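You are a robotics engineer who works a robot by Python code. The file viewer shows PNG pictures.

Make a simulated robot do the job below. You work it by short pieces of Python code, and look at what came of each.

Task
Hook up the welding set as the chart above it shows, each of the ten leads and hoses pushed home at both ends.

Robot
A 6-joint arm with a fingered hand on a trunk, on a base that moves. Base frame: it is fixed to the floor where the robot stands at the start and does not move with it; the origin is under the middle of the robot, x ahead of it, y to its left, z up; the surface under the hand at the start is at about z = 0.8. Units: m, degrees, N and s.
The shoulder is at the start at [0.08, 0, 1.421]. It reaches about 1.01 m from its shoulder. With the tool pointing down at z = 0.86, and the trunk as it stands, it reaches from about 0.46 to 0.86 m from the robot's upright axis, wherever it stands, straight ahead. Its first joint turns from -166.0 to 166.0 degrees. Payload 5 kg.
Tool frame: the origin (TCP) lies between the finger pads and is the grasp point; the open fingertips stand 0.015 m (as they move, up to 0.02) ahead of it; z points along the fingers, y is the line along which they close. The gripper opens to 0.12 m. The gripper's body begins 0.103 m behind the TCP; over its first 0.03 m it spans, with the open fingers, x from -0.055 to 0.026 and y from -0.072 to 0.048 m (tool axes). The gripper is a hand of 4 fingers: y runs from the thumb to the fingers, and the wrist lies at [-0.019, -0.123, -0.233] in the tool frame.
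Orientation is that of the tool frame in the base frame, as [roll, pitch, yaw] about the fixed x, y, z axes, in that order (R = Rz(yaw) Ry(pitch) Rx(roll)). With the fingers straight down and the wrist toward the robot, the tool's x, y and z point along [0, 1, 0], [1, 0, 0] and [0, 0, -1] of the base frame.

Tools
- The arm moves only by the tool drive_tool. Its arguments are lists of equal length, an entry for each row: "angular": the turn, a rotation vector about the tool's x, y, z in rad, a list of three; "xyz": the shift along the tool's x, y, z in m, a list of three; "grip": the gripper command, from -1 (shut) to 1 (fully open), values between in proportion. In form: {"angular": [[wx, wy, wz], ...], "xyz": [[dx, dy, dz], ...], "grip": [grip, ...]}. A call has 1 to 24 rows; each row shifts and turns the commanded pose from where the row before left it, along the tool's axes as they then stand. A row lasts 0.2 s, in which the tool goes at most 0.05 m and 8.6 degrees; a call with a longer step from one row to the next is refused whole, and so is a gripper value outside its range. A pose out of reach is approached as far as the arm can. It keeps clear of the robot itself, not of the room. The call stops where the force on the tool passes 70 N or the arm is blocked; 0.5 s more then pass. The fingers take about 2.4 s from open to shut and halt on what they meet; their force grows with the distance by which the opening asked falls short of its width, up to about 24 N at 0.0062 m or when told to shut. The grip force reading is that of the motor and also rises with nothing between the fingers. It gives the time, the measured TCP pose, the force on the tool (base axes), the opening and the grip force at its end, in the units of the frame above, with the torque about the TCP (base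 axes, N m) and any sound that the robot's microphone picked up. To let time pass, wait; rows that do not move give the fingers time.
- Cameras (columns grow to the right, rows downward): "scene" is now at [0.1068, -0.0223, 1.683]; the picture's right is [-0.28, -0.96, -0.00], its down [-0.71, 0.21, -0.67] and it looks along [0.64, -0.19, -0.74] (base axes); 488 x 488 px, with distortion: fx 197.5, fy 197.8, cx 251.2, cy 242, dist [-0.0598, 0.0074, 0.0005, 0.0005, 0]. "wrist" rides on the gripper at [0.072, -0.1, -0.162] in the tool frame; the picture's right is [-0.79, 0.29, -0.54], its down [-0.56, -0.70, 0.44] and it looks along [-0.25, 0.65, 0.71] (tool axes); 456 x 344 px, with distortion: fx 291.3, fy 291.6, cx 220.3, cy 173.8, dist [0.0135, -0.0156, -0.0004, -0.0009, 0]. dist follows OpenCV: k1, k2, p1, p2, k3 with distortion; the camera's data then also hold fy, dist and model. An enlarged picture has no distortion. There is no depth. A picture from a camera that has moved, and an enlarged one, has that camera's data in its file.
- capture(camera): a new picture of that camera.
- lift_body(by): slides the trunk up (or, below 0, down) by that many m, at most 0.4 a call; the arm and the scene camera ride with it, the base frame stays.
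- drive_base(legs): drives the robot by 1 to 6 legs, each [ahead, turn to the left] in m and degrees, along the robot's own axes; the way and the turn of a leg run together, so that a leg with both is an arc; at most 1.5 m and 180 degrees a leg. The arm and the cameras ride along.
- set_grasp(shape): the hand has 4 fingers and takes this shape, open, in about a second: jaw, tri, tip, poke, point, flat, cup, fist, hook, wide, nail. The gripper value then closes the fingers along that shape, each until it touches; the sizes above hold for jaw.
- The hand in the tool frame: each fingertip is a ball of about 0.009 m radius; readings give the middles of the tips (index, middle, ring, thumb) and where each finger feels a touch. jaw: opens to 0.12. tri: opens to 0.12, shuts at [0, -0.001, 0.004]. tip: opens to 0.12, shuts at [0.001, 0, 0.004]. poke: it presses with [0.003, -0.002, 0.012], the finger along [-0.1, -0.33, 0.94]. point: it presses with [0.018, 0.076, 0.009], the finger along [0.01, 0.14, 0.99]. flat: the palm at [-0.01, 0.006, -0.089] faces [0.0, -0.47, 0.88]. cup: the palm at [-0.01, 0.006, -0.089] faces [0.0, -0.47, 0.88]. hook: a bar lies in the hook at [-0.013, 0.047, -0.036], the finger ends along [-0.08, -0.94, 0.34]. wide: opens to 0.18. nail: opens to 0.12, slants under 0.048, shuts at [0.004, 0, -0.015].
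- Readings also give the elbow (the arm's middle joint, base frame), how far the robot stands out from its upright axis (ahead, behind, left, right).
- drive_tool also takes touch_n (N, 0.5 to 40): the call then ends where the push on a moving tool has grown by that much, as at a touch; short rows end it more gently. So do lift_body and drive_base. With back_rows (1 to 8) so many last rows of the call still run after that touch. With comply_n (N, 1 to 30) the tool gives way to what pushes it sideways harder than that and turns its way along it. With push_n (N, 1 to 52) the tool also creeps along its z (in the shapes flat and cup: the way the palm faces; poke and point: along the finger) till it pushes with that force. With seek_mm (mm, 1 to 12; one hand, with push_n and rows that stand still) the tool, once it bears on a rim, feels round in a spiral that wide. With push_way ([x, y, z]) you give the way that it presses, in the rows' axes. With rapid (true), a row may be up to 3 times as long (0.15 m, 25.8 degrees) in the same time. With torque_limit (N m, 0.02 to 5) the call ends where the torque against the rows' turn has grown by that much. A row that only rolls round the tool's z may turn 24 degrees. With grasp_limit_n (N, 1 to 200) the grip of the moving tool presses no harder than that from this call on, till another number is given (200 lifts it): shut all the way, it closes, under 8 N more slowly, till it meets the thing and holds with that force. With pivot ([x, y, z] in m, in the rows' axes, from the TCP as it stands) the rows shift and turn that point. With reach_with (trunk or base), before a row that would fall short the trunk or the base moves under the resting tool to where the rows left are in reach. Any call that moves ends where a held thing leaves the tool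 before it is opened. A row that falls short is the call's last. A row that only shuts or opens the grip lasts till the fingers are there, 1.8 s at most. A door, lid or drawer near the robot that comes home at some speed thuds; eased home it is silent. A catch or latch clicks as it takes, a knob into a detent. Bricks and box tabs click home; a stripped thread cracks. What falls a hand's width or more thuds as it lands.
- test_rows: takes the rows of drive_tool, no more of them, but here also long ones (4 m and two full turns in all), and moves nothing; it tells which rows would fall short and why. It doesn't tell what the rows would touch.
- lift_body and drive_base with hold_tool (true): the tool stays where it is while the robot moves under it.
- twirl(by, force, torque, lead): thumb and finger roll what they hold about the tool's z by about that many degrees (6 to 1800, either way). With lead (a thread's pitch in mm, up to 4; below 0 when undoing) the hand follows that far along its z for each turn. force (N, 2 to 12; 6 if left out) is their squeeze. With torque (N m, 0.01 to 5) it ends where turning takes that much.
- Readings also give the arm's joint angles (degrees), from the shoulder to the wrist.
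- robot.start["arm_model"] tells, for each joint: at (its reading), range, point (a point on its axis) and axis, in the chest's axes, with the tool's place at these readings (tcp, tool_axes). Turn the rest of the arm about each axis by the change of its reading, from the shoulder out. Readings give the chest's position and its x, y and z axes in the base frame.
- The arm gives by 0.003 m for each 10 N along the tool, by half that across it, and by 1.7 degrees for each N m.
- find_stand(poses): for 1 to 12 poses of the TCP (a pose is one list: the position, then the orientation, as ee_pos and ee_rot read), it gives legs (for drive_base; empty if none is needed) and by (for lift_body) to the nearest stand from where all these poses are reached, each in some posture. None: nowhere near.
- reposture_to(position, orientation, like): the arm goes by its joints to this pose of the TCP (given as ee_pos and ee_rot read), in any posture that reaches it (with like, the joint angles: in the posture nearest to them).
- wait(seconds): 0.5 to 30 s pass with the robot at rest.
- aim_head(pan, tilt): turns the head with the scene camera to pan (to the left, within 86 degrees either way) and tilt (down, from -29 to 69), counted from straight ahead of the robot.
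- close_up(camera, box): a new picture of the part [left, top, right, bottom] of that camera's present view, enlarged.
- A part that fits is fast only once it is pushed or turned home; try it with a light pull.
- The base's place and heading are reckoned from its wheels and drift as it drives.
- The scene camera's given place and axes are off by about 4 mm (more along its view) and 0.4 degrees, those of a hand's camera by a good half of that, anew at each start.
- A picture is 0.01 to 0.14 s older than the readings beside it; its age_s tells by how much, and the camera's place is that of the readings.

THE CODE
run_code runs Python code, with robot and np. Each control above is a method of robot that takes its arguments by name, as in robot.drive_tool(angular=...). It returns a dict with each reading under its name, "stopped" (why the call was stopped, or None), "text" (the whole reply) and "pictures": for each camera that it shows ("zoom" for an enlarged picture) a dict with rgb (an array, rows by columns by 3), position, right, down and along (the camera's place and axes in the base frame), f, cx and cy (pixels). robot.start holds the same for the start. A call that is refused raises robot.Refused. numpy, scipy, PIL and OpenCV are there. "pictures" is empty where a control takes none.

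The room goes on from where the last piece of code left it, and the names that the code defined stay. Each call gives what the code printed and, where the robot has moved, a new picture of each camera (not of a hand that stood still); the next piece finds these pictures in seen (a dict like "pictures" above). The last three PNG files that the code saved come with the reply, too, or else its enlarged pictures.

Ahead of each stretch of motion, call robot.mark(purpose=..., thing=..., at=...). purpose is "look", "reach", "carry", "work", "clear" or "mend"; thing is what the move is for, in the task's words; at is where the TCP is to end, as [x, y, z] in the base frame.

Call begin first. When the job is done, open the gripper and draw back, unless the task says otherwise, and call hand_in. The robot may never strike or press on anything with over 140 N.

Request:
begin()

```text
The code runs in /workdir/runs/start0.
time_s: 0.0
ee_pos: [0.6458, -0.3082, 0.9772]
ee_rot: [-180.0, -0.1, 90.1]
force: [-0.1, -0.4, 0.4]
torque: [0.0, 0.01, 0.0]
grip_width: 0.1198
gripper_force: 0.0
shape: jaw
fingertips: [[0.0089, 0.0681, 0.0042], [-0.0149, 0.0682, 0.0056], [-0.0358, 0.0699, -0.0002], [0.0007, -0.0689, 0.0027]]
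joint angles: [36.6, 29.2, 0.0, 89.0, 21.0, -87.2, -31.7]
elbow: [0.2643, -0.1365, 1.0824]
trunk travel left (down, up): [-0.7, 0.14]
robot x, y, heading: [-0.0003, -0.0001, 0.1]
stands out: [0.737, 0.296, 0.338, 0.381]
chest position: [0.0007, 0.0007, 1.421]
chest axes: [[1.0, 0.0, -0.0001], [0.0, 1.0, 0.0001], [0.0001, -0.0001, 1.0]]
head pan, tilt: [-16.1, 47.8]
at 0 s; pictures: scene, wrist
```

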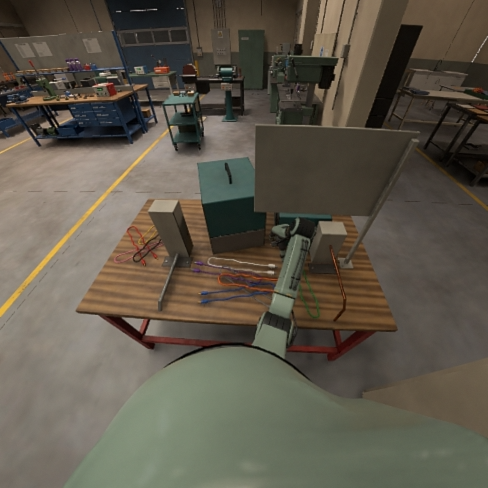

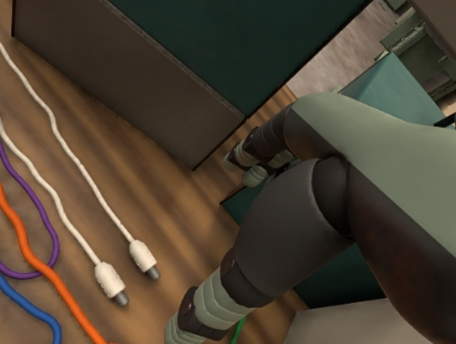

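```python
from PIL import Image
import cv2
print(robot.start.keys())
print(robot.start['arm_model'])
p=robot.start['pictures']['scene']
print({k:v for k,v in p.items() if k!='rgb'})
for b in ([70,110,430,350],[100,180,230,310],[190,150,360,320]):
    r=robot.close_up(camera='scene',box=b)
    print(r['pictures']['zoom']['rgb'].shape, r['text'])
```

```text
dict_keys(['stopped', 'text', 'time_s', 'ee_pos', 'ee_rot', 'force', 'torque', 'grip_width', 'gripper_force', 'shape', 'fingertips', 'joint angles', 'elbow', 'trunk travel left (down, up)', 'robot x, y, heading', 'stands out', 'chest position', 'chest axes', 'head pan, tilt', 'pictures', 'arm_model'])
{'at': [36.56, 29.16, 0.0, 89.03, 21.01, -87.2, -31.71], 'range': [[-164.0, 164.0], [-66.0, 124.0], [0.0, 0.0], [2.0, 147.0], [-164.0, 164.0], [-115.0, 115.0], [-172.0, 172.0]], 'point': [[0.0799, 0.0002, 0.1051], [0.0799, 0.0002, 0.0001], [0.1277, -0.0353, -0.1066], [0.2664, -0.1382, -0.3366], [0.3581, -0.2062, -0.3193], [0.5217, -0.3275, -0.2101], [0.5638, -0.3275, -0.266]], 'axis': [[0.0001, -0.0001, -1.0], [-0.5957, -0.8032, 0.0], [0.0, 0.0, 0.0], [-0.5957, -0.8032, 0.0], [0.7079, -0.525, 0.4725], [-0.42, -0.8507, -0.316], [0.6018, -0.0004, -0.7987]], 'slides': [False, False, False, False, False, False, False], 'tcp': [0.6446, -0.3082, -0.4431], 'tool_axes': [[0.0003, 1.0, -0.0003], [1.0, -0.0003, -0.0001], [-0.0001, -0.0003, -1.0]]}
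{'position': array([ 0.1068, -0.0223,  1.683 ]), 'right': array([-2.778e-01, -9.606e-01, -1.000e-04]), 'down': array([-0.7122,  0.206 , -0.671 ]), 'along': array([ 0.6446, -0.1864, -0.7414]), 'f': 197.5, 'cx': 251.2, 'cy': 242.0, 'fy': 197.8, 'dist': array([-0.0598,  0.0074,  0.0005,  0.0005,  0.    ]), 'model': 'radial', 'age_s': 0.111}
(488, 488, 3) 1.26 times; it has an f, cx and cy of its own
(488, 488, 3) 3.57 times; it has an f, cx and cy of its own
(488, 488, 3) 2.79 times; it has an f, cx and cy of its own
at 0 s; pictures: 002_zoom.png, 003_zoom.png, 004_zoom.png
```

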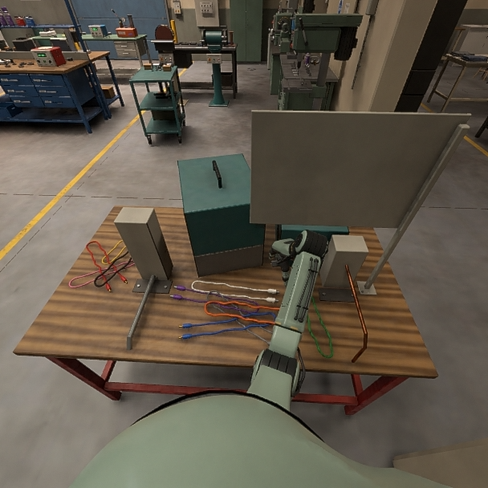

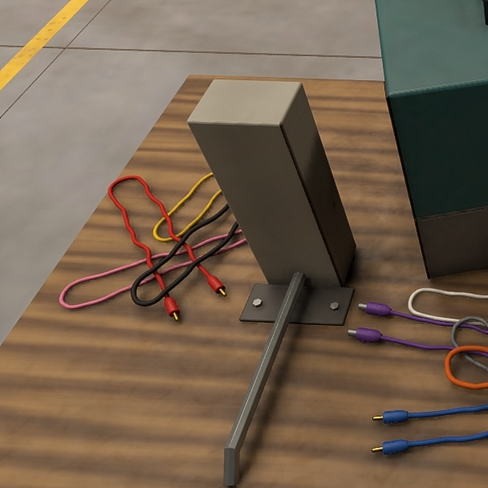

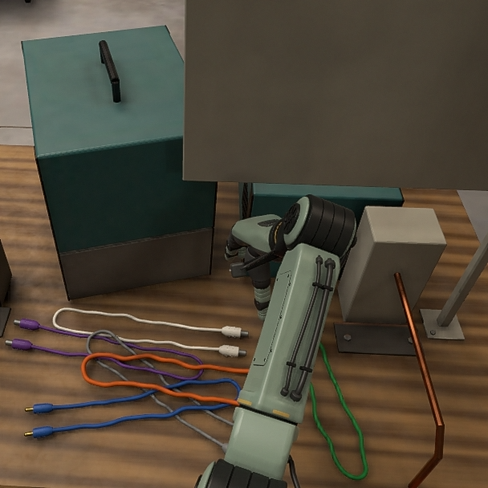

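```python
def ray(p,u,v):
    K=np.array([[p['f'],0,p['cx']],[0,p.get('fy',p['f']),p['cy']],[0,0,1.]])
    d=p.get('dist')
    if d is None: 
        x,y=(u-p['cx'])/p['f'],(v-p['cy'])/p.get('fy',p['f'])
    else:
        x,y=cv2.undistortPointsIter(np.array([[[u,v]]],float),K,np.array(d,float),None,None,(cv2.TERM_CRITERIA_COUNT|cv2.TERM_CRITERIA_EPS,100,1e-9))[0,0]
    r=np.array(p['along'])+x*np.array(p['right'])+y*np.array(p['down'])
    return np.array(p['position']),r/np.linalg.norm(r)
def onz(p,u,v,z):
    o,r=ray(p,u,v); return o+r*(z-o[2])/r[2]
def proj(p,P):
    P=np.atleast_2d(np.array(P,float))-np.array(p['position'])
    c=np.stack([P@p['right'],P@p['down'],P@p['along']],1)
    K=np.array([[p['f'],0,p['cx']],[0,p.get('fy',p['f']),p['cy']],[0,0,1.]])
    d=p.get('dist'); d=np.zeros(5) if d is None else np.array(d,float)
    return cv2.projectPoints(c,np.zeros(3),np.zeros(3),K,d)[0][:,0]
np.set_printoptions(precision=4,suppress=True)
p0=robot.start['pictures']['scene']
for uv in [(76,311),(397,330),(148,200),(357,215)]:
    print(uv,onz(p0,*uv,0.8))
for b in ([250,110,430,290],[270,200,370,330],[180,240,300,320]):
    r=robot.close_up(camera='scene',box=b)
    print({k:v for k,v in r['pictures']['zoom'].items() if k!='rgb'})
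```

```text
(76, 311) [0.6813 0.6839 0.8   ]
(397, 330) [ 0.1907 -0.7191  0.8   ]
(148, 200) [1.5103 0.3943 0.8   ]
(357, 215) [ 0.9137 -1.0289  0.8   ]
{'position': array([ 0.1068, -0.0223,  1.683 ]), 'right': array([-0.2778, -0.9606, -0.0001]), 'down': array([-0.7122,  0.206 , -0.671 ]), 'along': array([ 0.6446, -0.1864, -0.7414]), 'f': 497.7, 'cx': 3.0, 'cy': 359.5, 'age_s': 0.111}
{'position': array([ 0.1068, -0.0223,  1.683 ]), 'right': array([-0.2778, -0.9606, -0.0001]), 'down': array([-0.7122,  0.206 , -0.671 ]), 'along': array([ 0.6446, -0.1864, -0.7414]), 'f': 720.8, 'cx': -14.3, 'cy': 156.9, 'age_s': 0.111}
{'position': array([ 0.1068, -0.0223,  1.683 ]), 'right': array([-0.2778, -0.9606, -0.0001]), 'down': array([-0.7122,  0.206 , -0.671 ]), 'along': array([ 0.6446, -0.1864, -0.7414]), 'f': 791.2, 'cx': 290.1, 'cy': 89.3, 'age_s': 0.111}
at 0 s; pictures: 005_zoom.png, 006_zoom.png, 007_zoom.png
```

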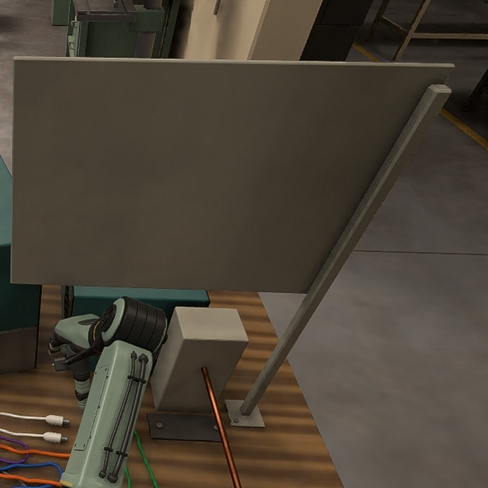

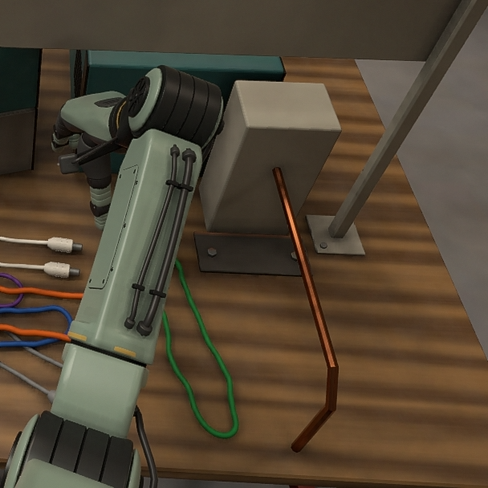

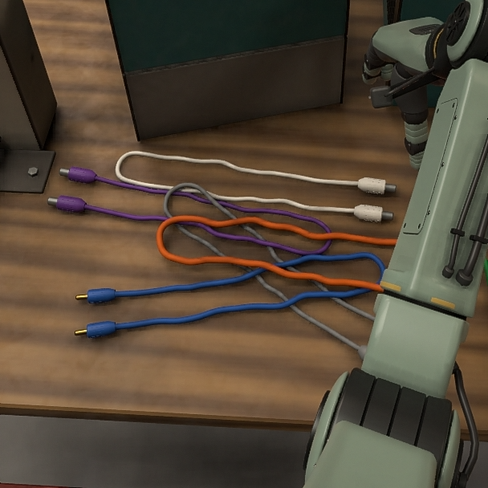

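```python
import pickle,os
P={}
P['start']=p0
for nm,b in dict(l1=[105,215,185,295],l2=[185,245,265,325],l3=[255,245,335,325]).items():
    P[nm]=robot.close_up(camera='scene',box=b)['pictures']['zoom']
robot.mark(purpose='look',thing='the way round the bench to the chart',at=[0.646,-0.308,0.977])
r=robot.aim_head(pan=50,tilt=42)
print(r['text'])
```

```text
time_s: 1.8
ee_pos: [0.6458, -0.3082, 0.9773]
ee_rot: [-180.0, -0.1, 90.1]
force: [-0.4, 0.2, -0.3]
torque: [0.01, -0.03, 0.0]
grip_width: 0.1198
gripper_force: 0.0
shape: jaw
fingertips: [[0.0089, 0.0681, 0.0042], [-0.0149, 0.0682, 0.0056], [-0.0358, 0.0699, -0.0002], [0.0007, -0.0689, 0.0027]]
joint angles: [36.6, 29.2, 0.0, 89.0, 21.0, -87.2, -31.7]
elbow: [0.2643, -0.1365, 1.0824]
trunk travel left (down, up): [-0.7, 0.14]
robot x, y, heading: [-0.0003, -0.0001, 0.1]
stands out: [0.737, 0.296, 0.338, 0.381]
chest position: [0.0007, 0.0007, 1.421]
chest axes: [[1.0, 0.0, -0.0001], [0.0, 1.0, 0.0001], [0.0001, -0.0001, 1.0]]
head pan, tilt: [49.9, 42.0]
at 2 s; pictures: scene, wrist, 008_zoom.png, 009_zoom.png, 010_zoom.png
```

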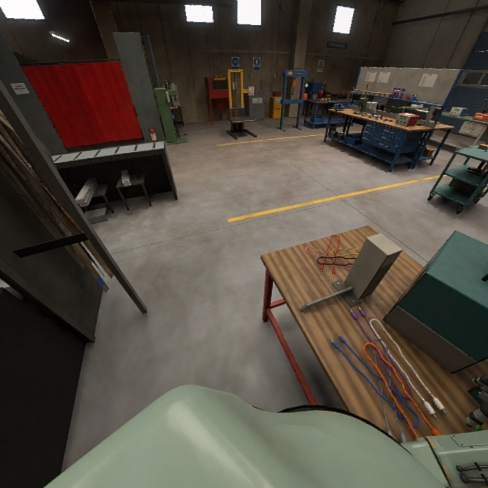

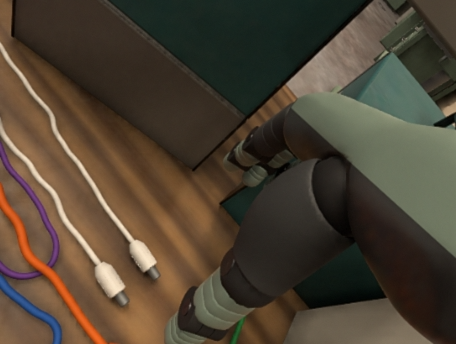

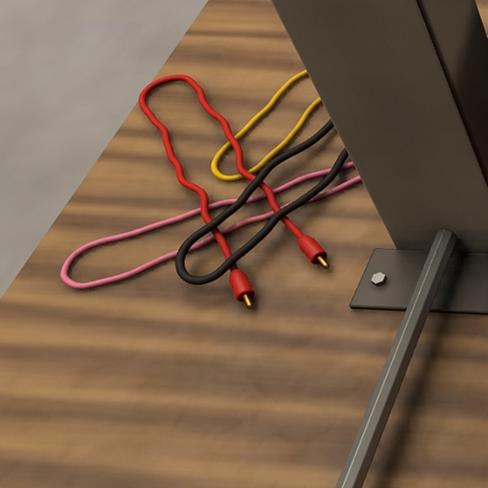

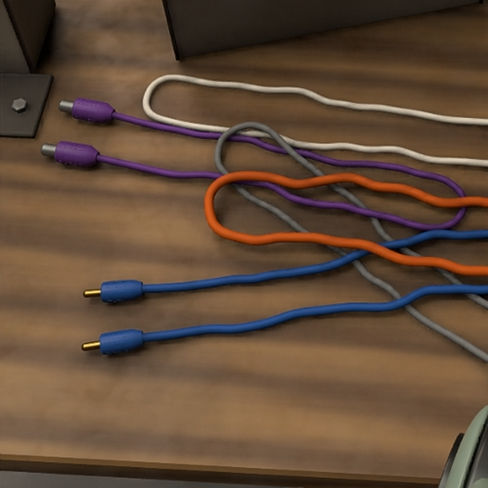

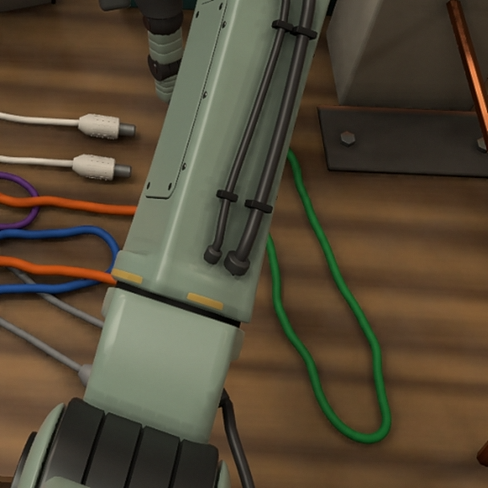

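```python
p1=seen['scene']; P['left']=p1
print({k:v for k,v in p1.items() if k!='rgb'})
for nm,uv,z in [('rackfoot',(146,312),0),('cab corner',(94,341),0),('cab low',(64,465),0),('table leg',(266,322),0),('tcorner',(261,257),0.8),('tcorner2',(366,226),0.8),('weldbench',(178,199),0),('yellow',(229,220),0),('cart',(460,213),0),('cart2',(430,203),0),('bluebench',(390,170),0)]:
    print(nm,onz(p1,*uv,z))
for nm,uv,z in [('legL',(150,349),0),('legR',(333,360),0),('brown',(362,392),0),('brown',(487,361),0),('pillar',(372,128),0),('cart',(200,146),0)]:
    print(nm,onz(p0,*uv,z))
def topview(p,z,xr,yr,res=0.004):
    xs=np.arange(xr[1],xr[0],-res); ys=np.arange(yr[1],yr[0],-res)
    X,Y=np.meshgrid(xs,ys,indexing='ij')
    Q=np.stack([X.ravel(),Y.ravel(),np.full(X.size,z)],1)
    uv=projfast(p,Q).reshape(len(xs),len(ys),2).astype(np.float32)
    return cv2.remap(np.ascontiguousarray(p['rgb']),uv[...,0],uv[...,1],cv2.INTER_CUBIC)
def projfast(p,Q):
    Q=np.atleast_2d(np.array(Q,float))-np.array(p['position'])
    a=Q@p['along']; x=Q@p['right']/a; y=Q@p['down']/a
    bad=(a<=0.01)|(x*x+y*y>6)
    d=p.get('dist')
    if d is not None:
        r2=x*x+y*y; k=1+d[0]*r2+d[1]*r2*r2
        x,y=x*k+2*d[2]*x*y+d[3]*(r2+2*x*x), y*k+d[2]*(r2+2*y*y)+2*d[3]*x*y
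    uv=np.stack([p['f']*x+p['cx'],p.get('fy',p['f'])*y+p['cy']],1); uv[bad]=-1000
    return uv
a=topview(p0,0,(-1.5,4),(-3,3),0.008); b=topview(p1,0,(-1.5,4),(-3,3),0.008)
Image.fromarray(np.hstack([a,b])).save('floor.png')
robot.close_up(camera='scene',box=[0,150,260,480])
```

```text
{'position': array([0.0845, 0.0646, 1.6914]), 'right': array([ 0.7654, -0.6436, -0.0001]), 'down': array([-0.4304, -0.5117, -0.7436]), 'along': array([ 0.4785,  0.5692, -0.6686]), 'f': 197.5, 'cx': 251.2, 'cy': 242.0, 'fy': 197.8, 'dist': array([-0.0598,  0.0074,  0.0005,  0.0005,  0.    ]), 'model': 'radial', 'age_s': 0.108}
rackfoot [-0.088   1.3902 -0.    ]
cab corner [-0.5398  1.4041  0.    ]
cab low [-0.8407  0.7047  0.    ]
table leg [0.7119 0.6068 0.    ]
tcorner [0.6794 0.6774 0.8   ]
tcorner2 [1.5056 0.4022 0.8   ]
weldbench [1.0429 3.1571 0.    ]
yellow [1.3558 2.0822 0.    ]
cart [ 4.4087 -0.1714  0.    ]
cart2 [4.35   0.2719 0.    ]
bluebench [5.3203 1.3456 0.    ]
legL [0.7003 0.638  0.    ]
legR [ 0.2354 -0.7073  0.    ]
brown [-0.0088 -0.7986  0.    ]
brown [-0.166  -1.8862  0.    ]
pillar [ 4.5721 -4.6223  0.    ]
cart [ 4.5079 -0.1636  0.    ]
at 2 s; pictures: floor.png
```

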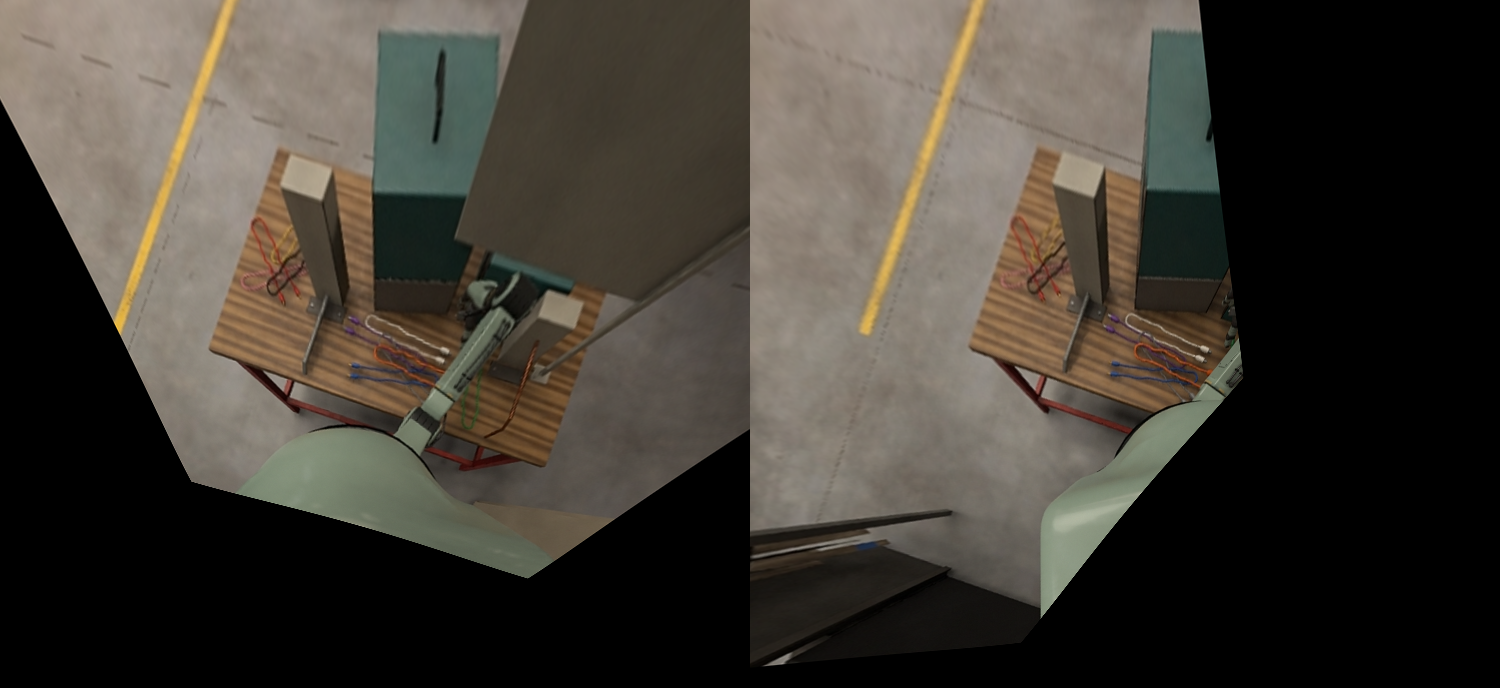

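```python
z1=robot.close_up(camera='scene',box=[0,130,240,370])['pictures']['zoom']
z2=robot.close_up(camera='scene',box=[290,220,400,330])['pictures']['zoom']
z3=robot.close_up(camera='scene',box=[330,320,470,460])['pictures']['zoom']
for h in (0.4,0.6,0.8,1.0,1.2): print(h,onz(p1,87,238,h),onz(p1,15,252,h),onz(p1,108,285,h))
for h in (0,0.5,1.0,1.5): print(h, proj(p1,[-0.088,1.39,h]), proj(p1,[-0.54,1.404,h]))
```

```text
0.4 [-0.2651  2.3185  0.4   ] [-0.9034  2.5795  0.4   ] [-0.2142  1.5136  0.4   ]
0.6 [-0.2109  1.9694  0.6   ] [-0.7504  2.19    0.6   ] [-0.168   1.2892  0.6   ]
0.8 [-0.1568  1.6204  0.8   ] [-0.5974  1.8005  0.8   ] [-0.1217  1.0648  0.8   ]
1.0 [-0.1027  1.2713  1.    ] [-0.4444  1.411   1.    ] [-0.0754  0.8404  1.    ]
1.2 [-0.0485  0.9222  1.2   ] [-0.2914  1.0216  1.2   ] [-0.0292  0.616   1.2   ]
0 [[145.9894 312.0148]] [[ 93.963  341.0188]]
0.5 [[122.4648 278.9713]] [[ 54.9037 311.0319]]
1.0 [[ 86.9786 227.0674]] [[ -7.4354 261.0787]]
1.5 [[ 29.3408 137.9651]] [[-146.0477  160.992 ]]
at 2 s; pictures: 014_zoom.png, 015_zoom.png, 016_zoom.png
```

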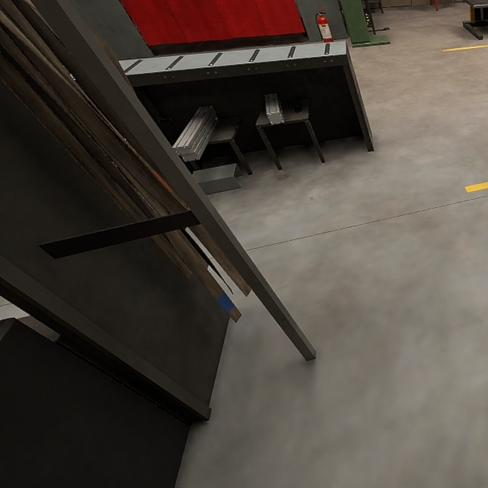

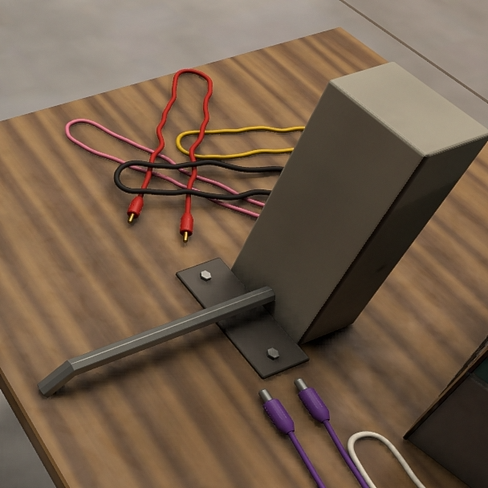

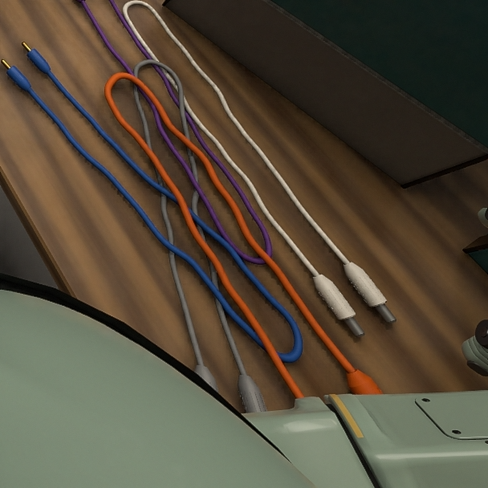

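```python
from scipy.spatial.transform import Rotation as Rot, Slerp
from scipy.optimize import least_squares
AM=robot.start['arm_model']
JI=[0,1,3,4,5,6]
Jp=np.array(AM['point'])[JI]; Ja=np.array(AM['axis'])[JI]; Ja/=np.linalg.norm(Ja,axis=1)[:,None]
J0=np.array(AM['at'])[JI]; JR=np.array(AM['range'])[JI]
T0=np.eye(4); T0[:3,:3]=Rot.from_matrix(np.array(AM['tool_axes']).T).as_matrix(); T0[:3,3]=AM['tcp']
def rotm(a,t):
    K=np.array([[0,-a[2],a[1]],[a[2],0,-a[0]],[-a[1],a[0],0]]); return np.eye(3)+np.sin(t)*K+(1-np.cos(t))*K@K
def fk(q,full=False):
    T=np.eye(4); pts=[]; axs=[]
    for i in range(6):
        pts.append(T[:3,:3]@Jp[i]+T[:3,3]); axs.append(T[:3,:3]@Ja[i])
        R=rotm(Ja[i],np.radians(q[i]-J0[i])); M=np.eye(4); M[:3,:3]=R; M[:3,3]=Jp[i]-R@Jp[i]; T=T@M
    T=T@T0
    return (T,np.array(pts),np.array(axs)) if full else T
def ik(T,q0,iters=60):
    q=np.array(q0,float)
    for _ in range(iters):
        Tc,pts,axs=fk(q,True)
        e=np.r_[T[:3,3]-Tc[:3,3],Rot.from_matrix(T[:3,:3]@Tc[:3,:3].T).as_rotvec()*0.3]
        if np.linalg.norm(e)<1e-5: break
        J=np.vstack([np.cross(axs,Tc[:3,3]-pts).T,axs.T*0.3])
        dq=np.degrees(J.T@np.linalg.solve(J@J.T+1e-4*np.eye(6),e))
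        m=np.abs(dq).max()
        if m>15: dq*=15/m
        q=np.clip(q+dq,JR[:,0],JR[:,1])
    return q,np.linalg.norm(e)
for q in ([0,0,0,0,0,0],[0,0,90,0,0,0],J0):
    T,pts,axs=fk(q,True); print(q,'\n',T,'\n',pts,'\n',axs)
def mk(p,R):
    T=np.eye(4); T[:3,:3]=R; T[:3,3]=p; return T
def eul(e): return Rot.from_euler('xyz',e,degrees=True).as_matrix()
Rd=eul([180,0,90])
for p in ([0.45,-0.1,1.1],[0.42,-0.15,1.15],[0.45,-0.15,1.0],[0.4,-0.2,1.05],[0.5,-0.2,1.15]):
    T=mk(np.array(p)-[0,0,1.421],Rd); q,e=ik(T,J0); print(p,q,e,fk(q,True)[1][[2,4]].ravel())
```

```text
[0, 0, 0, 0, 0, 0] 
 [[ 0.0001  0.7986 -0.6018  0.0379]
 [ 1.     -0.0002  0.      0.0195]
 [-0.0001 -0.6018 -0.7986 -1.007 ]
 [ 0.      0.      0.      1.    ]] 
 [[ 0.0799  0.0002  0.1051]
 [ 0.0799  0.0002  0.0001]
 [ 0.1186  0.0001 -0.4071]
 [ 0.0799  0.0001 -0.5159]
 [ 0.08    0.0001 -0.747 ]
 [ 0.0799  0.0001 -0.817 ]] 
 [[ 0.0001 -0.0001 -1.    ]
 [-0.     -1.      0.0001]
 [-0.     -1.      0.0001]
 [ 0.0001 -0.0001 -1.    ]
 [-0.0001 -1.      0.0001]
 [ 0.0001 -0.     -1.    ]]
[0, 0, 90, 0, 0, 0] 
 [[ 0.      0.6018  0.7986  0.7186]
 [ 1.     -0.     -0.      0.0195]
 [ 0.      0.7986 -0.6018 -0.4878]
 [ 0.      0.      0.      1.    ]] 
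 [[ 0.0799  0.0002  0.1051]
 [ 0.0799  0.0002  0.0001]
 [ 0.1186  0.0001 -0.4071]
 [ 0.2274  0.0001 -0.4458]
 [ 0.4585  0.0001 -0.4458]
 [ 0.5285  0.0001 -0.4458]] 
 [[ 0.0001 -0.0001 -1.    ]
 [-0.     -1.      0.0001]
 [-0.     -1.      0.0001]
 [ 1.     -0.      0.0001]
 [-0.     -1.      0.    ]
 [ 1.     -0.      0.0001]]
[ 36.56  29.16  89.03  21.01 -87.2  -31.71] 
 [[ 0.0003  1.     -0.0001  0.6446]
 [ 1.     -0.0003 -0.0003 -0.3082]
 [-0.0003 -0.0001 -1.     -0.4431]
 [ 0.      0.      0.      1.    ]] 
 [[ 0.0799  0.0002  0.1051]
 [ 0.0799  0.0002  0.0001]
 [ 0.2664 -0.1382 -0.3366]
 [ 0.3581 -0.2062 -0.3193]
 [ 0.5217 -0.3275 -0.2101]
 [ 0.5638 -0.3275 -0.266 ]] 
 [[ 0.0001 -0.0001 -1.    ]
 [-0.5957 -0.8032  0.    ]
 [-0.5957 -0.8032  0.    ]
 [ 0.7079 -0.525   0.4725]
 [-0.42   -0.8507 -0.316 ]
 [ 0.6018 -0.0004 -0.7987]]
[0.45, -0.1, 1.1] [  25.9661   11.4669  147.       18.5292 -115.      -10.5965] 0.05811730174673695 [ 0.1868 -0.0519 -0.3913  0.3313 -0.1223 -0.0893]
[0.42, -0.15, 1.15] [  39.5981   22.6179  147.       34.4248 -115.       -6.1327] 0.14485614549092188 [ 0.2281 -0.1225 -0.3609  0.3046 -0.1857 -0.0335]
[0.45, -0.15, 1.0] [  34.4473   -0.2212  136.5633   20.5033 -103.6061  -23.6911] 1.418326544079763e-06 [ 0.1105 -0.0209 -0.4072  0.3271 -0.1694 -0.188 ]
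[0.4, -0.2, 1.05] [  48.0815    5.4369  141.4713   30.0892 -115.      -27.0554] 0.011995923409452108 [ 0.1314 -0.0572 -0.4016  0.277  -0.2194 -0.1379]
[0.5, -0.2, 1.15] [  36.7826   27.475   134.0167   26.8972 -115.      -13.8001] 0.08492122554123255 [ 0.2579 -0.1329 -0.3433  0.3736 -0.2195 -0.0332]
at 2 s; pictures: none, as the robot has not moved
```

```python
S={'r':r}
def cur():
    r=S['r']; return mk(r['ee_pos'],eul(r['ee_rot']))
def qnow(): return np.array(S['r']['joint angles'])[JI]
def chest():
    r=S['r']; return mk(r['chest position'],Rot.from_matrix(np.array(r['chest axes']).T).as_matrix())
def show(r,keys=('stopped','time_s','ee_pos','ee_rot','force','torque','grip_width','gripper_force','joint angles','robot x, y, heading','stands out')):
    print(' | '.join(f"{k}: {r.get(k)}" for k in keys))
def rows_from(Ts,Tstart):
    ang=[];xyz=[];Tp=Tstart
    for T in Ts:
        D=np.linalg.inv(Tp)@T
        ang.append(Rot.from_matrix(D[:3,:3]).as_rotvec().tolist()); xyz.append(D[:3,3].tolist()); Tp=T
    return ang,xyz
def path(way,Tstart,vmax=0.045,wmax=8.0,ease=True,nmin=1):
    # way: list of 4x4 poses; corners are rounded by smoothing, rows spaced by an eased profile
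    Ts=[Tstart]+list(way); dense=[]
    for A,B in zip(Ts[:-1],Ts[1:]):
        rv=Rot.from_matrix(A[:3,:3].T@B[:3,:3]).as_rotvec()
        L=max(np.linalg.norm(B[:3,3]-A[:3,3])/vmax,np.degrees(np.linalg.norm(rv))/wmax,1e-3)
        dense.append((A,B,rv,L))
    tot=sum(d[3] for d in dense)
    n=max(nmin,int(np.ceil(tot+(1.0 if ease and tot>2 else 0))))
    w=np.ones(n)
    if ease and n>3: w[0]=w[-1]=0.5
    s=np.cumsum(w)/w.sum()*tot; out=[]
    for si in s:
        for k,(A,B,rv,L) in enumerate(dense):
            if si<=L+1e-9 or k==len(dense)-1:
                t=min(si/L,1); out.append(mk(A[:3,3]+(B[:3,3]-A[:3,3])*t,A[:3,:3]@Rot.from_rotvec(rv*t).as_matrix())); break
            si-=L
    return out
S['grip']=1.0
def go(way,grip=None,vmax=0.045,wmax=8.0,quiet=False,nmin=1,**kw):
    if isinstance(way,np.ndarray): way=[way]
    Tst=cur(); Ts=path(way,Tst,vmax,wmax,nmin=nmin)
    ang,xyz=rows_from(Ts,Tst); n=len(ang)
    g=[S['grip'] if grip is None else grip]*n
    if grip is not None: S['grip']=grip
    for i in range(0,n,24):
        r=robot.drive_tool(angular=ang[i:i+24],xyz=xyz[i:i+24],grip=g[i:i+24],**kw); S['r']=r
        if r['stopped']: break
    if not quiet:
        show(r); E=np.linalg.inv(way[-1])@cur(); print('  err mm',(cur()[:3,3]-way[-1][:3,3])*1000,'deg',np.degrees(Rot.from_matrix(E[:3,:3]).magnitude()).round(2))
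    return r
def Ry(d): return Rot.from_euler('y',d,degrees=True).as_matrix()
def Rz(d): return Rot.from_euler('z',d,degrees=True).as_matrix()
def Rx(d): return Rot.from_euler('x',d,degrees=True).as_matrix()
Tt=mk([0.42,-0.13,0.98],Rz(-10)@Rd)
print(ik(np.linalg.inv(chest())@Tt,qnow()))
robot.mark(purpose='clear',thing='arm drawn in for the way round the bench',at=Tt[:3,3].tolist())
r=go(Tt)
print(r['text'])
r=robot.aim_head(pan=-10,tilt=52); S['r']=r
```

```text
(array([ 30.891 ,  -9.2056, 141.4872,  12.4851, -96.9643, -15.4202]), np.float64(1.0926152063390521e-07))
stopped: None | time_s: 3.8 | ee_pos: [0.422, -0.1266, 0.9815] | ee_rot: [179.9, 0.2, 79.7] | force: [1.2, -0.6, 0.7] | torque: [0.01, 0.03, -0.01] | grip_width: 0.1196 | gripper_force: 0.0 | joint angles: [29.7, -9.2, 0.0, 141.7, 11.5, -96.8, -14.4] | robot x, y, heading: [-0.0003, -0.0001, 0.1] | stands out: [0.512, 0.296, 0.338, 0.338]
  err mm [2.  3.4 1.5] deg 0.37
time_s: 3.8
ee_pos: [0.422, -0.1266, 0.9815]
ee_rot: [179.9, 0.2, 79.7]
force: [1.2, -0.6, 0.7]
torque: [0.01, 0.03, -0.01]
grip_width: 0.1196
gripper_force: 0.0
shape: jaw
fingertips: [[0.0089, 0.0681, 0.0042], [-0.0149, 0.0682, 0.0056], [-0.0358, 0.0699, -0.0002], [0.0007, -0.0689, 0.0027]]
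joint angles: [29.7, -9.2, 0.0, 141.7, 11.5, -96.8, -14.4]
elbow: [0.0581, 0.0131, 1.0109]
joints allow a turn about the tool's z of: [60.0, -40.0]
trunk travel left (down, up): [-0.7, 0.14]
robot x, y, heading: [-0.0003, -0.0001, 0.1]
stands out: [0.512, 0.296, 0.338, 0.338]
chest position: [0.0006, 0.0009, 1.421]
chest axes: [[1.0, 0.0, 0.0], [0.0, 1.0, 0.0], [0.0, 0.0, 1.0]]
head pan, tilt: [49.9, 42.0]
at 5 s; pictures: scene, wrist
```

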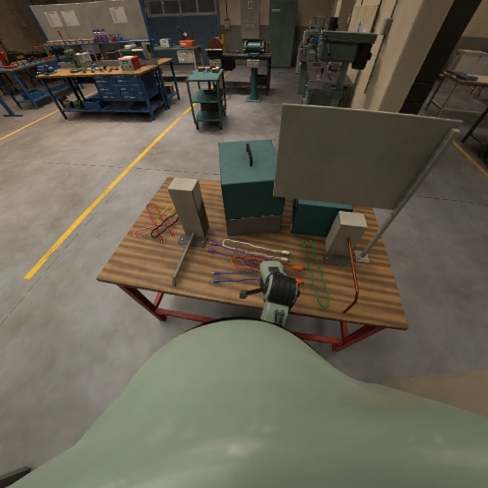

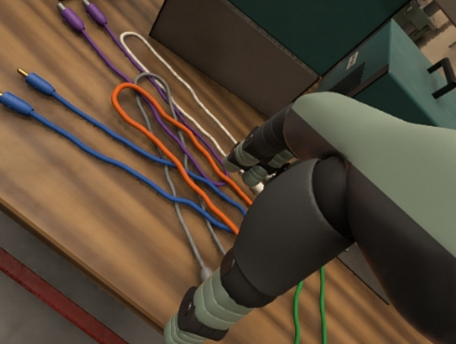

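```python
P['back2']=seen['scene']; P['back2w']=seen['wrist']
P['b1']=robot.close_up(camera='scene',box=[270,225,360,315])['pictures']['zoom']
P['b2']=robot.close_up(camera='scene',box=[200,130,370,300])['pictures']['zoom']
P['b3']=robot.close_up(camera='wrist',box=[290,0,456,166])['pictures']['zoom']
```

```text
at 5 s; pictures: 020_zoom.png, 021_zoom.png, 022_zoom.png
```

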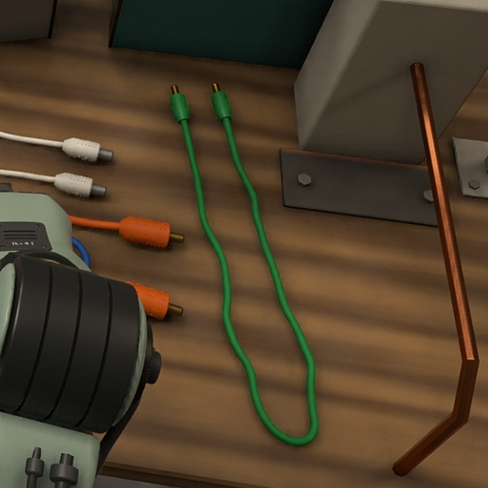

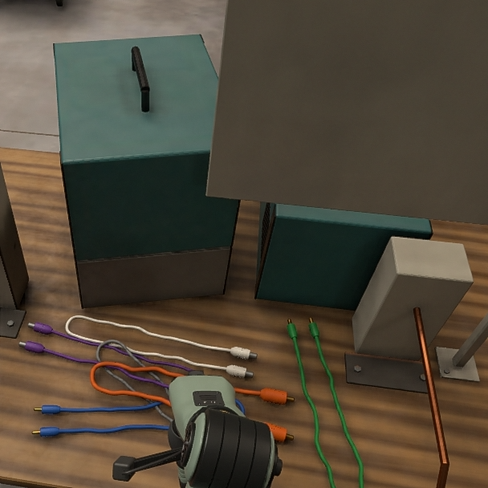

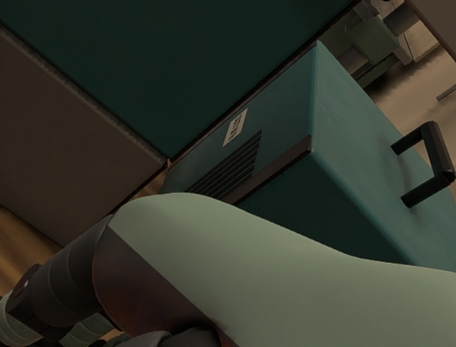

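```python
TY=-19.1; TA=np.array([0.68,0.68])
def t2b(d,l,z=None):
    v=TA+Rz(TY)[:2,:2]@np.array([d,l]); return v if z is None else np.r_[v,z]
def b2t(p):
    v=Rz(-TY)[:2,:2]@(np.array(p[:2])-TA); return v if len(p)==2 else np.r_[v,p[2]]
def pose_t():
    x,y,h=S['r']['robot x, y, heading']; return np.r_[b2t([x,y]),h-TY]
def simlegs(ps,legs):
    x,y,h=ps; out=[]
    for a,t in legs:
        hr,tr=np.radians(h),np.radians(t)
        if abs(t)<1e-6: x+=a*np.cos(hr); y+=a*np.sin(hr)
        else:
            R=a/tr; x+=R*(np.sin(hr+tr)-np.sin(hr)); y-=R*(np.cos(hr+tr)-np.cos(hr))
        h+=t; out.append((round(x,3),round(y,3),round(h,1)))
    return out
legs=[[-0.15,70.8],[0.95,0]]
print(pose_t(),simlegs(pose_t(),legs))
robot.mark(purpose='look',thing='the chart and the sockets on the far side',at=t2b(-0.38,0.42,0.98).tolist())
r=robot.drive_base(legs=legs); S['r']=r; show(r); print(pose_t())
```

```text
[-0.4203 -0.8653 19.2   ] [(np.float64(-0.502), np.float64(-0.98), np.float64(90.0)), (np.float64(-0.502), np.float64(-0.03), np.float64(90.0))]
stopped: None | time_s: 14.6 | ee_pos: [0.4883, 1.1524, 0.9803] | ee_rot: [-180.0, 0.2, 148.7] | force: [0.7, -0.7, -0.1] | torque: [0.02, -0.01, 0.0] | grip_width: 0.1196 | gripper_force: 0.0 | joint angles: [29.7, -9.1, 0.0, 141.7, 11.4, -97.1, -14.5] | robot x, y, heading: [0.2193, 0.8068, 68.7] | stands out: [0.511, 0.296, 0.338, 0.338]
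[-0.4768 -0.0309 87.8   ]
at 15 s; pictures: scene, wrist
```

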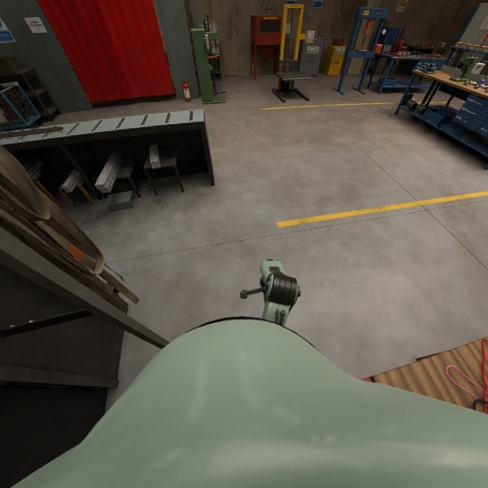

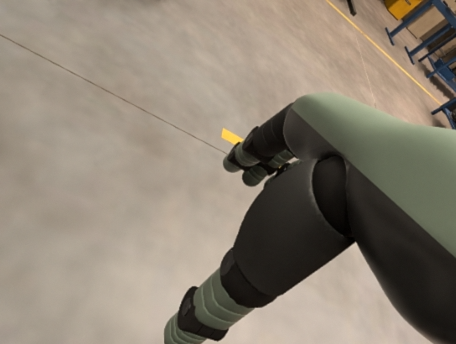

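```python
p=seen['scene']
print(b2t(onz(p,487,338,0.8)), b2t(onz(p,364,378,0.8)), b2t(onz(p,420,359,0.8)))
print('rack',projfast(p,[[-0.088,1.39,h] for h in (0,0.5,1.0,1.3)]))
legs=[[0.76,-87.8],[0.45,0]]
print(simlegs(pose_t(),legs))
robot.mark(purpose='look',thing='the chart and the sockets on the far side',at=t2b(0.87,0.3,0.98).tolist())
r=robot.drive_base(legs=legs); S['r']=r; show(r); print(pose_t())
r=robot.aim_head(pan=-75,tilt=42); S['r']=r
```

```text
[0.5775 0.0074 0.8   ] [-0.0376  0.0159  0.8   ] [0.221  0.0168 0.8   ]
rack [[178.0715 353.1576]
 [151.4775 338.4399]
 [ 95.9103 306.3726]
 [ 21.7649 261.1047]]
[(np.float64(0.019), np.float64(0.446), np.float64(0.0)), (np.float64(0.469), np.float64(0.446), np.float64(0.0))]
stopped: None | time_s: 22.0 | ee_pos: [1.5849, 0.671, 0.9823] | ee_rot: [180.0, 0.2, 59.8] | force: [-0.3, 1.0, 0.4] | torque: [0.0, -0.04, -0.04] | grip_width: 0.1196 | gripper_force: 0.0 | joint angles: [29.8, -9.1, 0.0, 141.7, 11.5, -97.1, -14.5] | robot x, y, heading: [1.2332, 0.933, -20.0] | stands out: [0.51, 0.296, 0.338, 0.338]
[ 0.44    0.4201 -0.9   ]
at 24 s; pictures: scene, wrist
```

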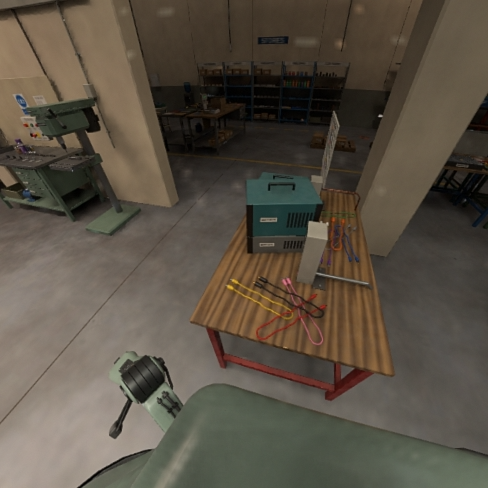

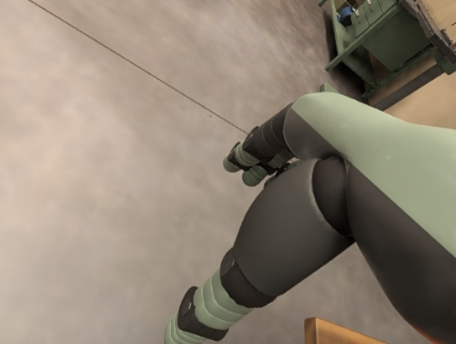

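```python
p=seen['scene']; P['end']=p
for uv in [(191,319),(394,373)]: print(b2t(onz(p,*uv,0.8)))
for nm,uv in [('drill',(111,235)),('drill2',(141,210)),('pillar',(178,206))]: print(nm,b2t(onz(p,*uv,0)))
P['e1']=robot.close_up(camera='scene',box=[220,255,340,355])['pictures']['zoom']
P['e2']=robot.close_up(camera='scene',box=[230,160,370,300])['pictures']['zoom']
P['e3']=robot.close_up(camera='scene',box=[290,100,380,210])['pictures']['zoom']
```

```text
[ 0.8781 -0.019   0.8   ]
[-0.0129 -0.0008  0.8   ]
drill [ 2.8606 -1.1441  0.    ]
drill2 [ 2.8527 -1.786   0.    ]
pillar [ 2.3228 -2.0328  0.    ]
at 24 s; pictures: 028_zoom.png, 029_zoom.png, 030_zoom.png
```

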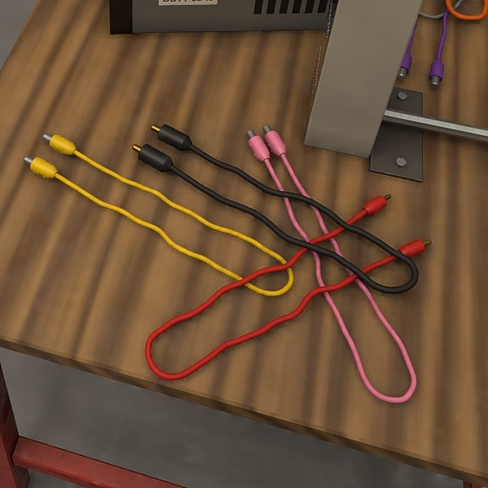

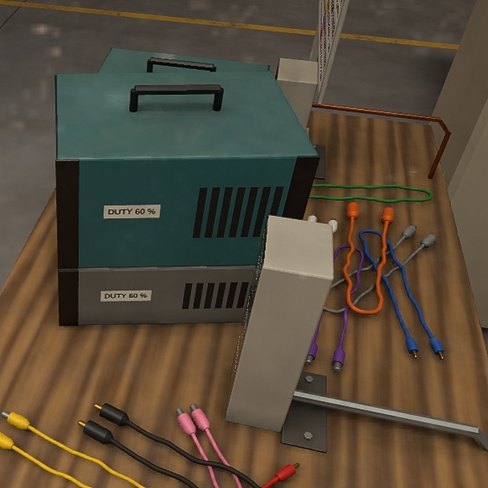

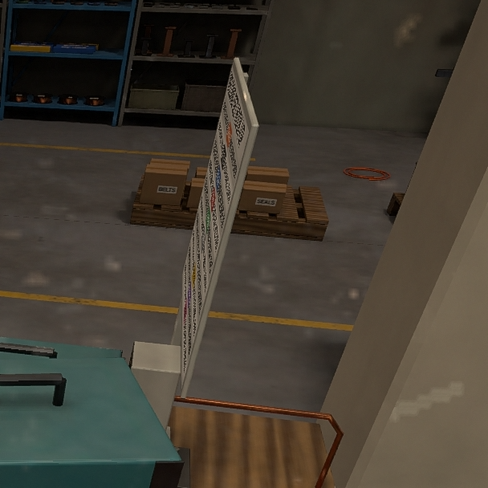

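```python
legs=[[0.48,2.0],[0.92,-91],[0.42,0]]
print(simlegs(pose_t(),legs))
robot.mark(purpose='look',thing='the chart and the sockets on the far side',at=t2b(1.37,-1.0,0.98).tolist())
r=robot.drive_base(legs=legs); S['r']=r; show(r); print(pose_t())
r=robot.aim_head(pan=-82,tilt=36); S['r']=r
```

```text
[(np.float64(0.92), np.float64(0.421), np.float64(1.1)), (np.float64(1.51), np.float64(-0.157), np.float64(-89.9)), (np.float64(1.511), np.float64(-0.577), np.float64(-89.9))]
stopped: None | time_s: 34.4 | ee_pos: [1.6831, -0.7383, 0.9809] | ee_rot: [-180.0, 0.2, -29.2] | force: [0.5, 0.1, -0.3] | torque: [-0.02, -0.01, 0.02] | grip_width: 0.1196 | gripper_force: 0.1 | joint angles: [29.7, -9.1, 0.0, 141.7, 11.5, -97.1, -14.5] | robot x, y, heading: [1.9401, -0.3853, -108.8] | stands out: [0.51, 0.296, 0.338, 0.338]
[  1.5393  -0.5943 -89.7   ]
at 36 s; pictures: scene, wrist
```

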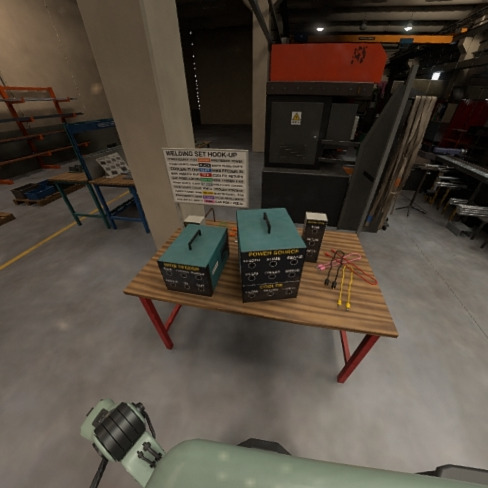

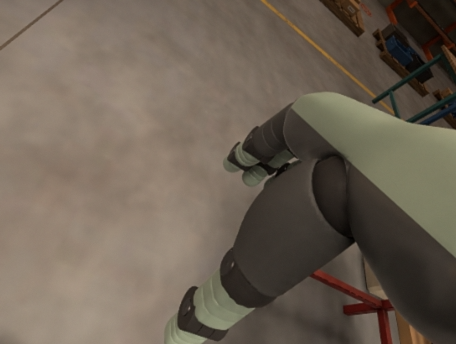

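```python
p=seen['scene']; P['front']=p
def zoom(cam,box,name=None,scale=2):
    z=robot.close_up(camera=cam,box=[int(b) for b in box])['pictures']['zoom']
    if name:
        P[name]=z
        Image.fromarray(z['rgb']).resize((z['rgb'].shape[1]*scale,z['rgb'].shape[0]*scale),Image.LANCZOS).save(name+'.png')
    return z
zoom('scene',[160,135,254,229],'chart')
zoom('scene',[232,228,314,310],'ps')
zoom('scene',[150,210,240,300],'wf')
```

```text
at 36 s; pictures: chart.png, ps.png, wf.png
```

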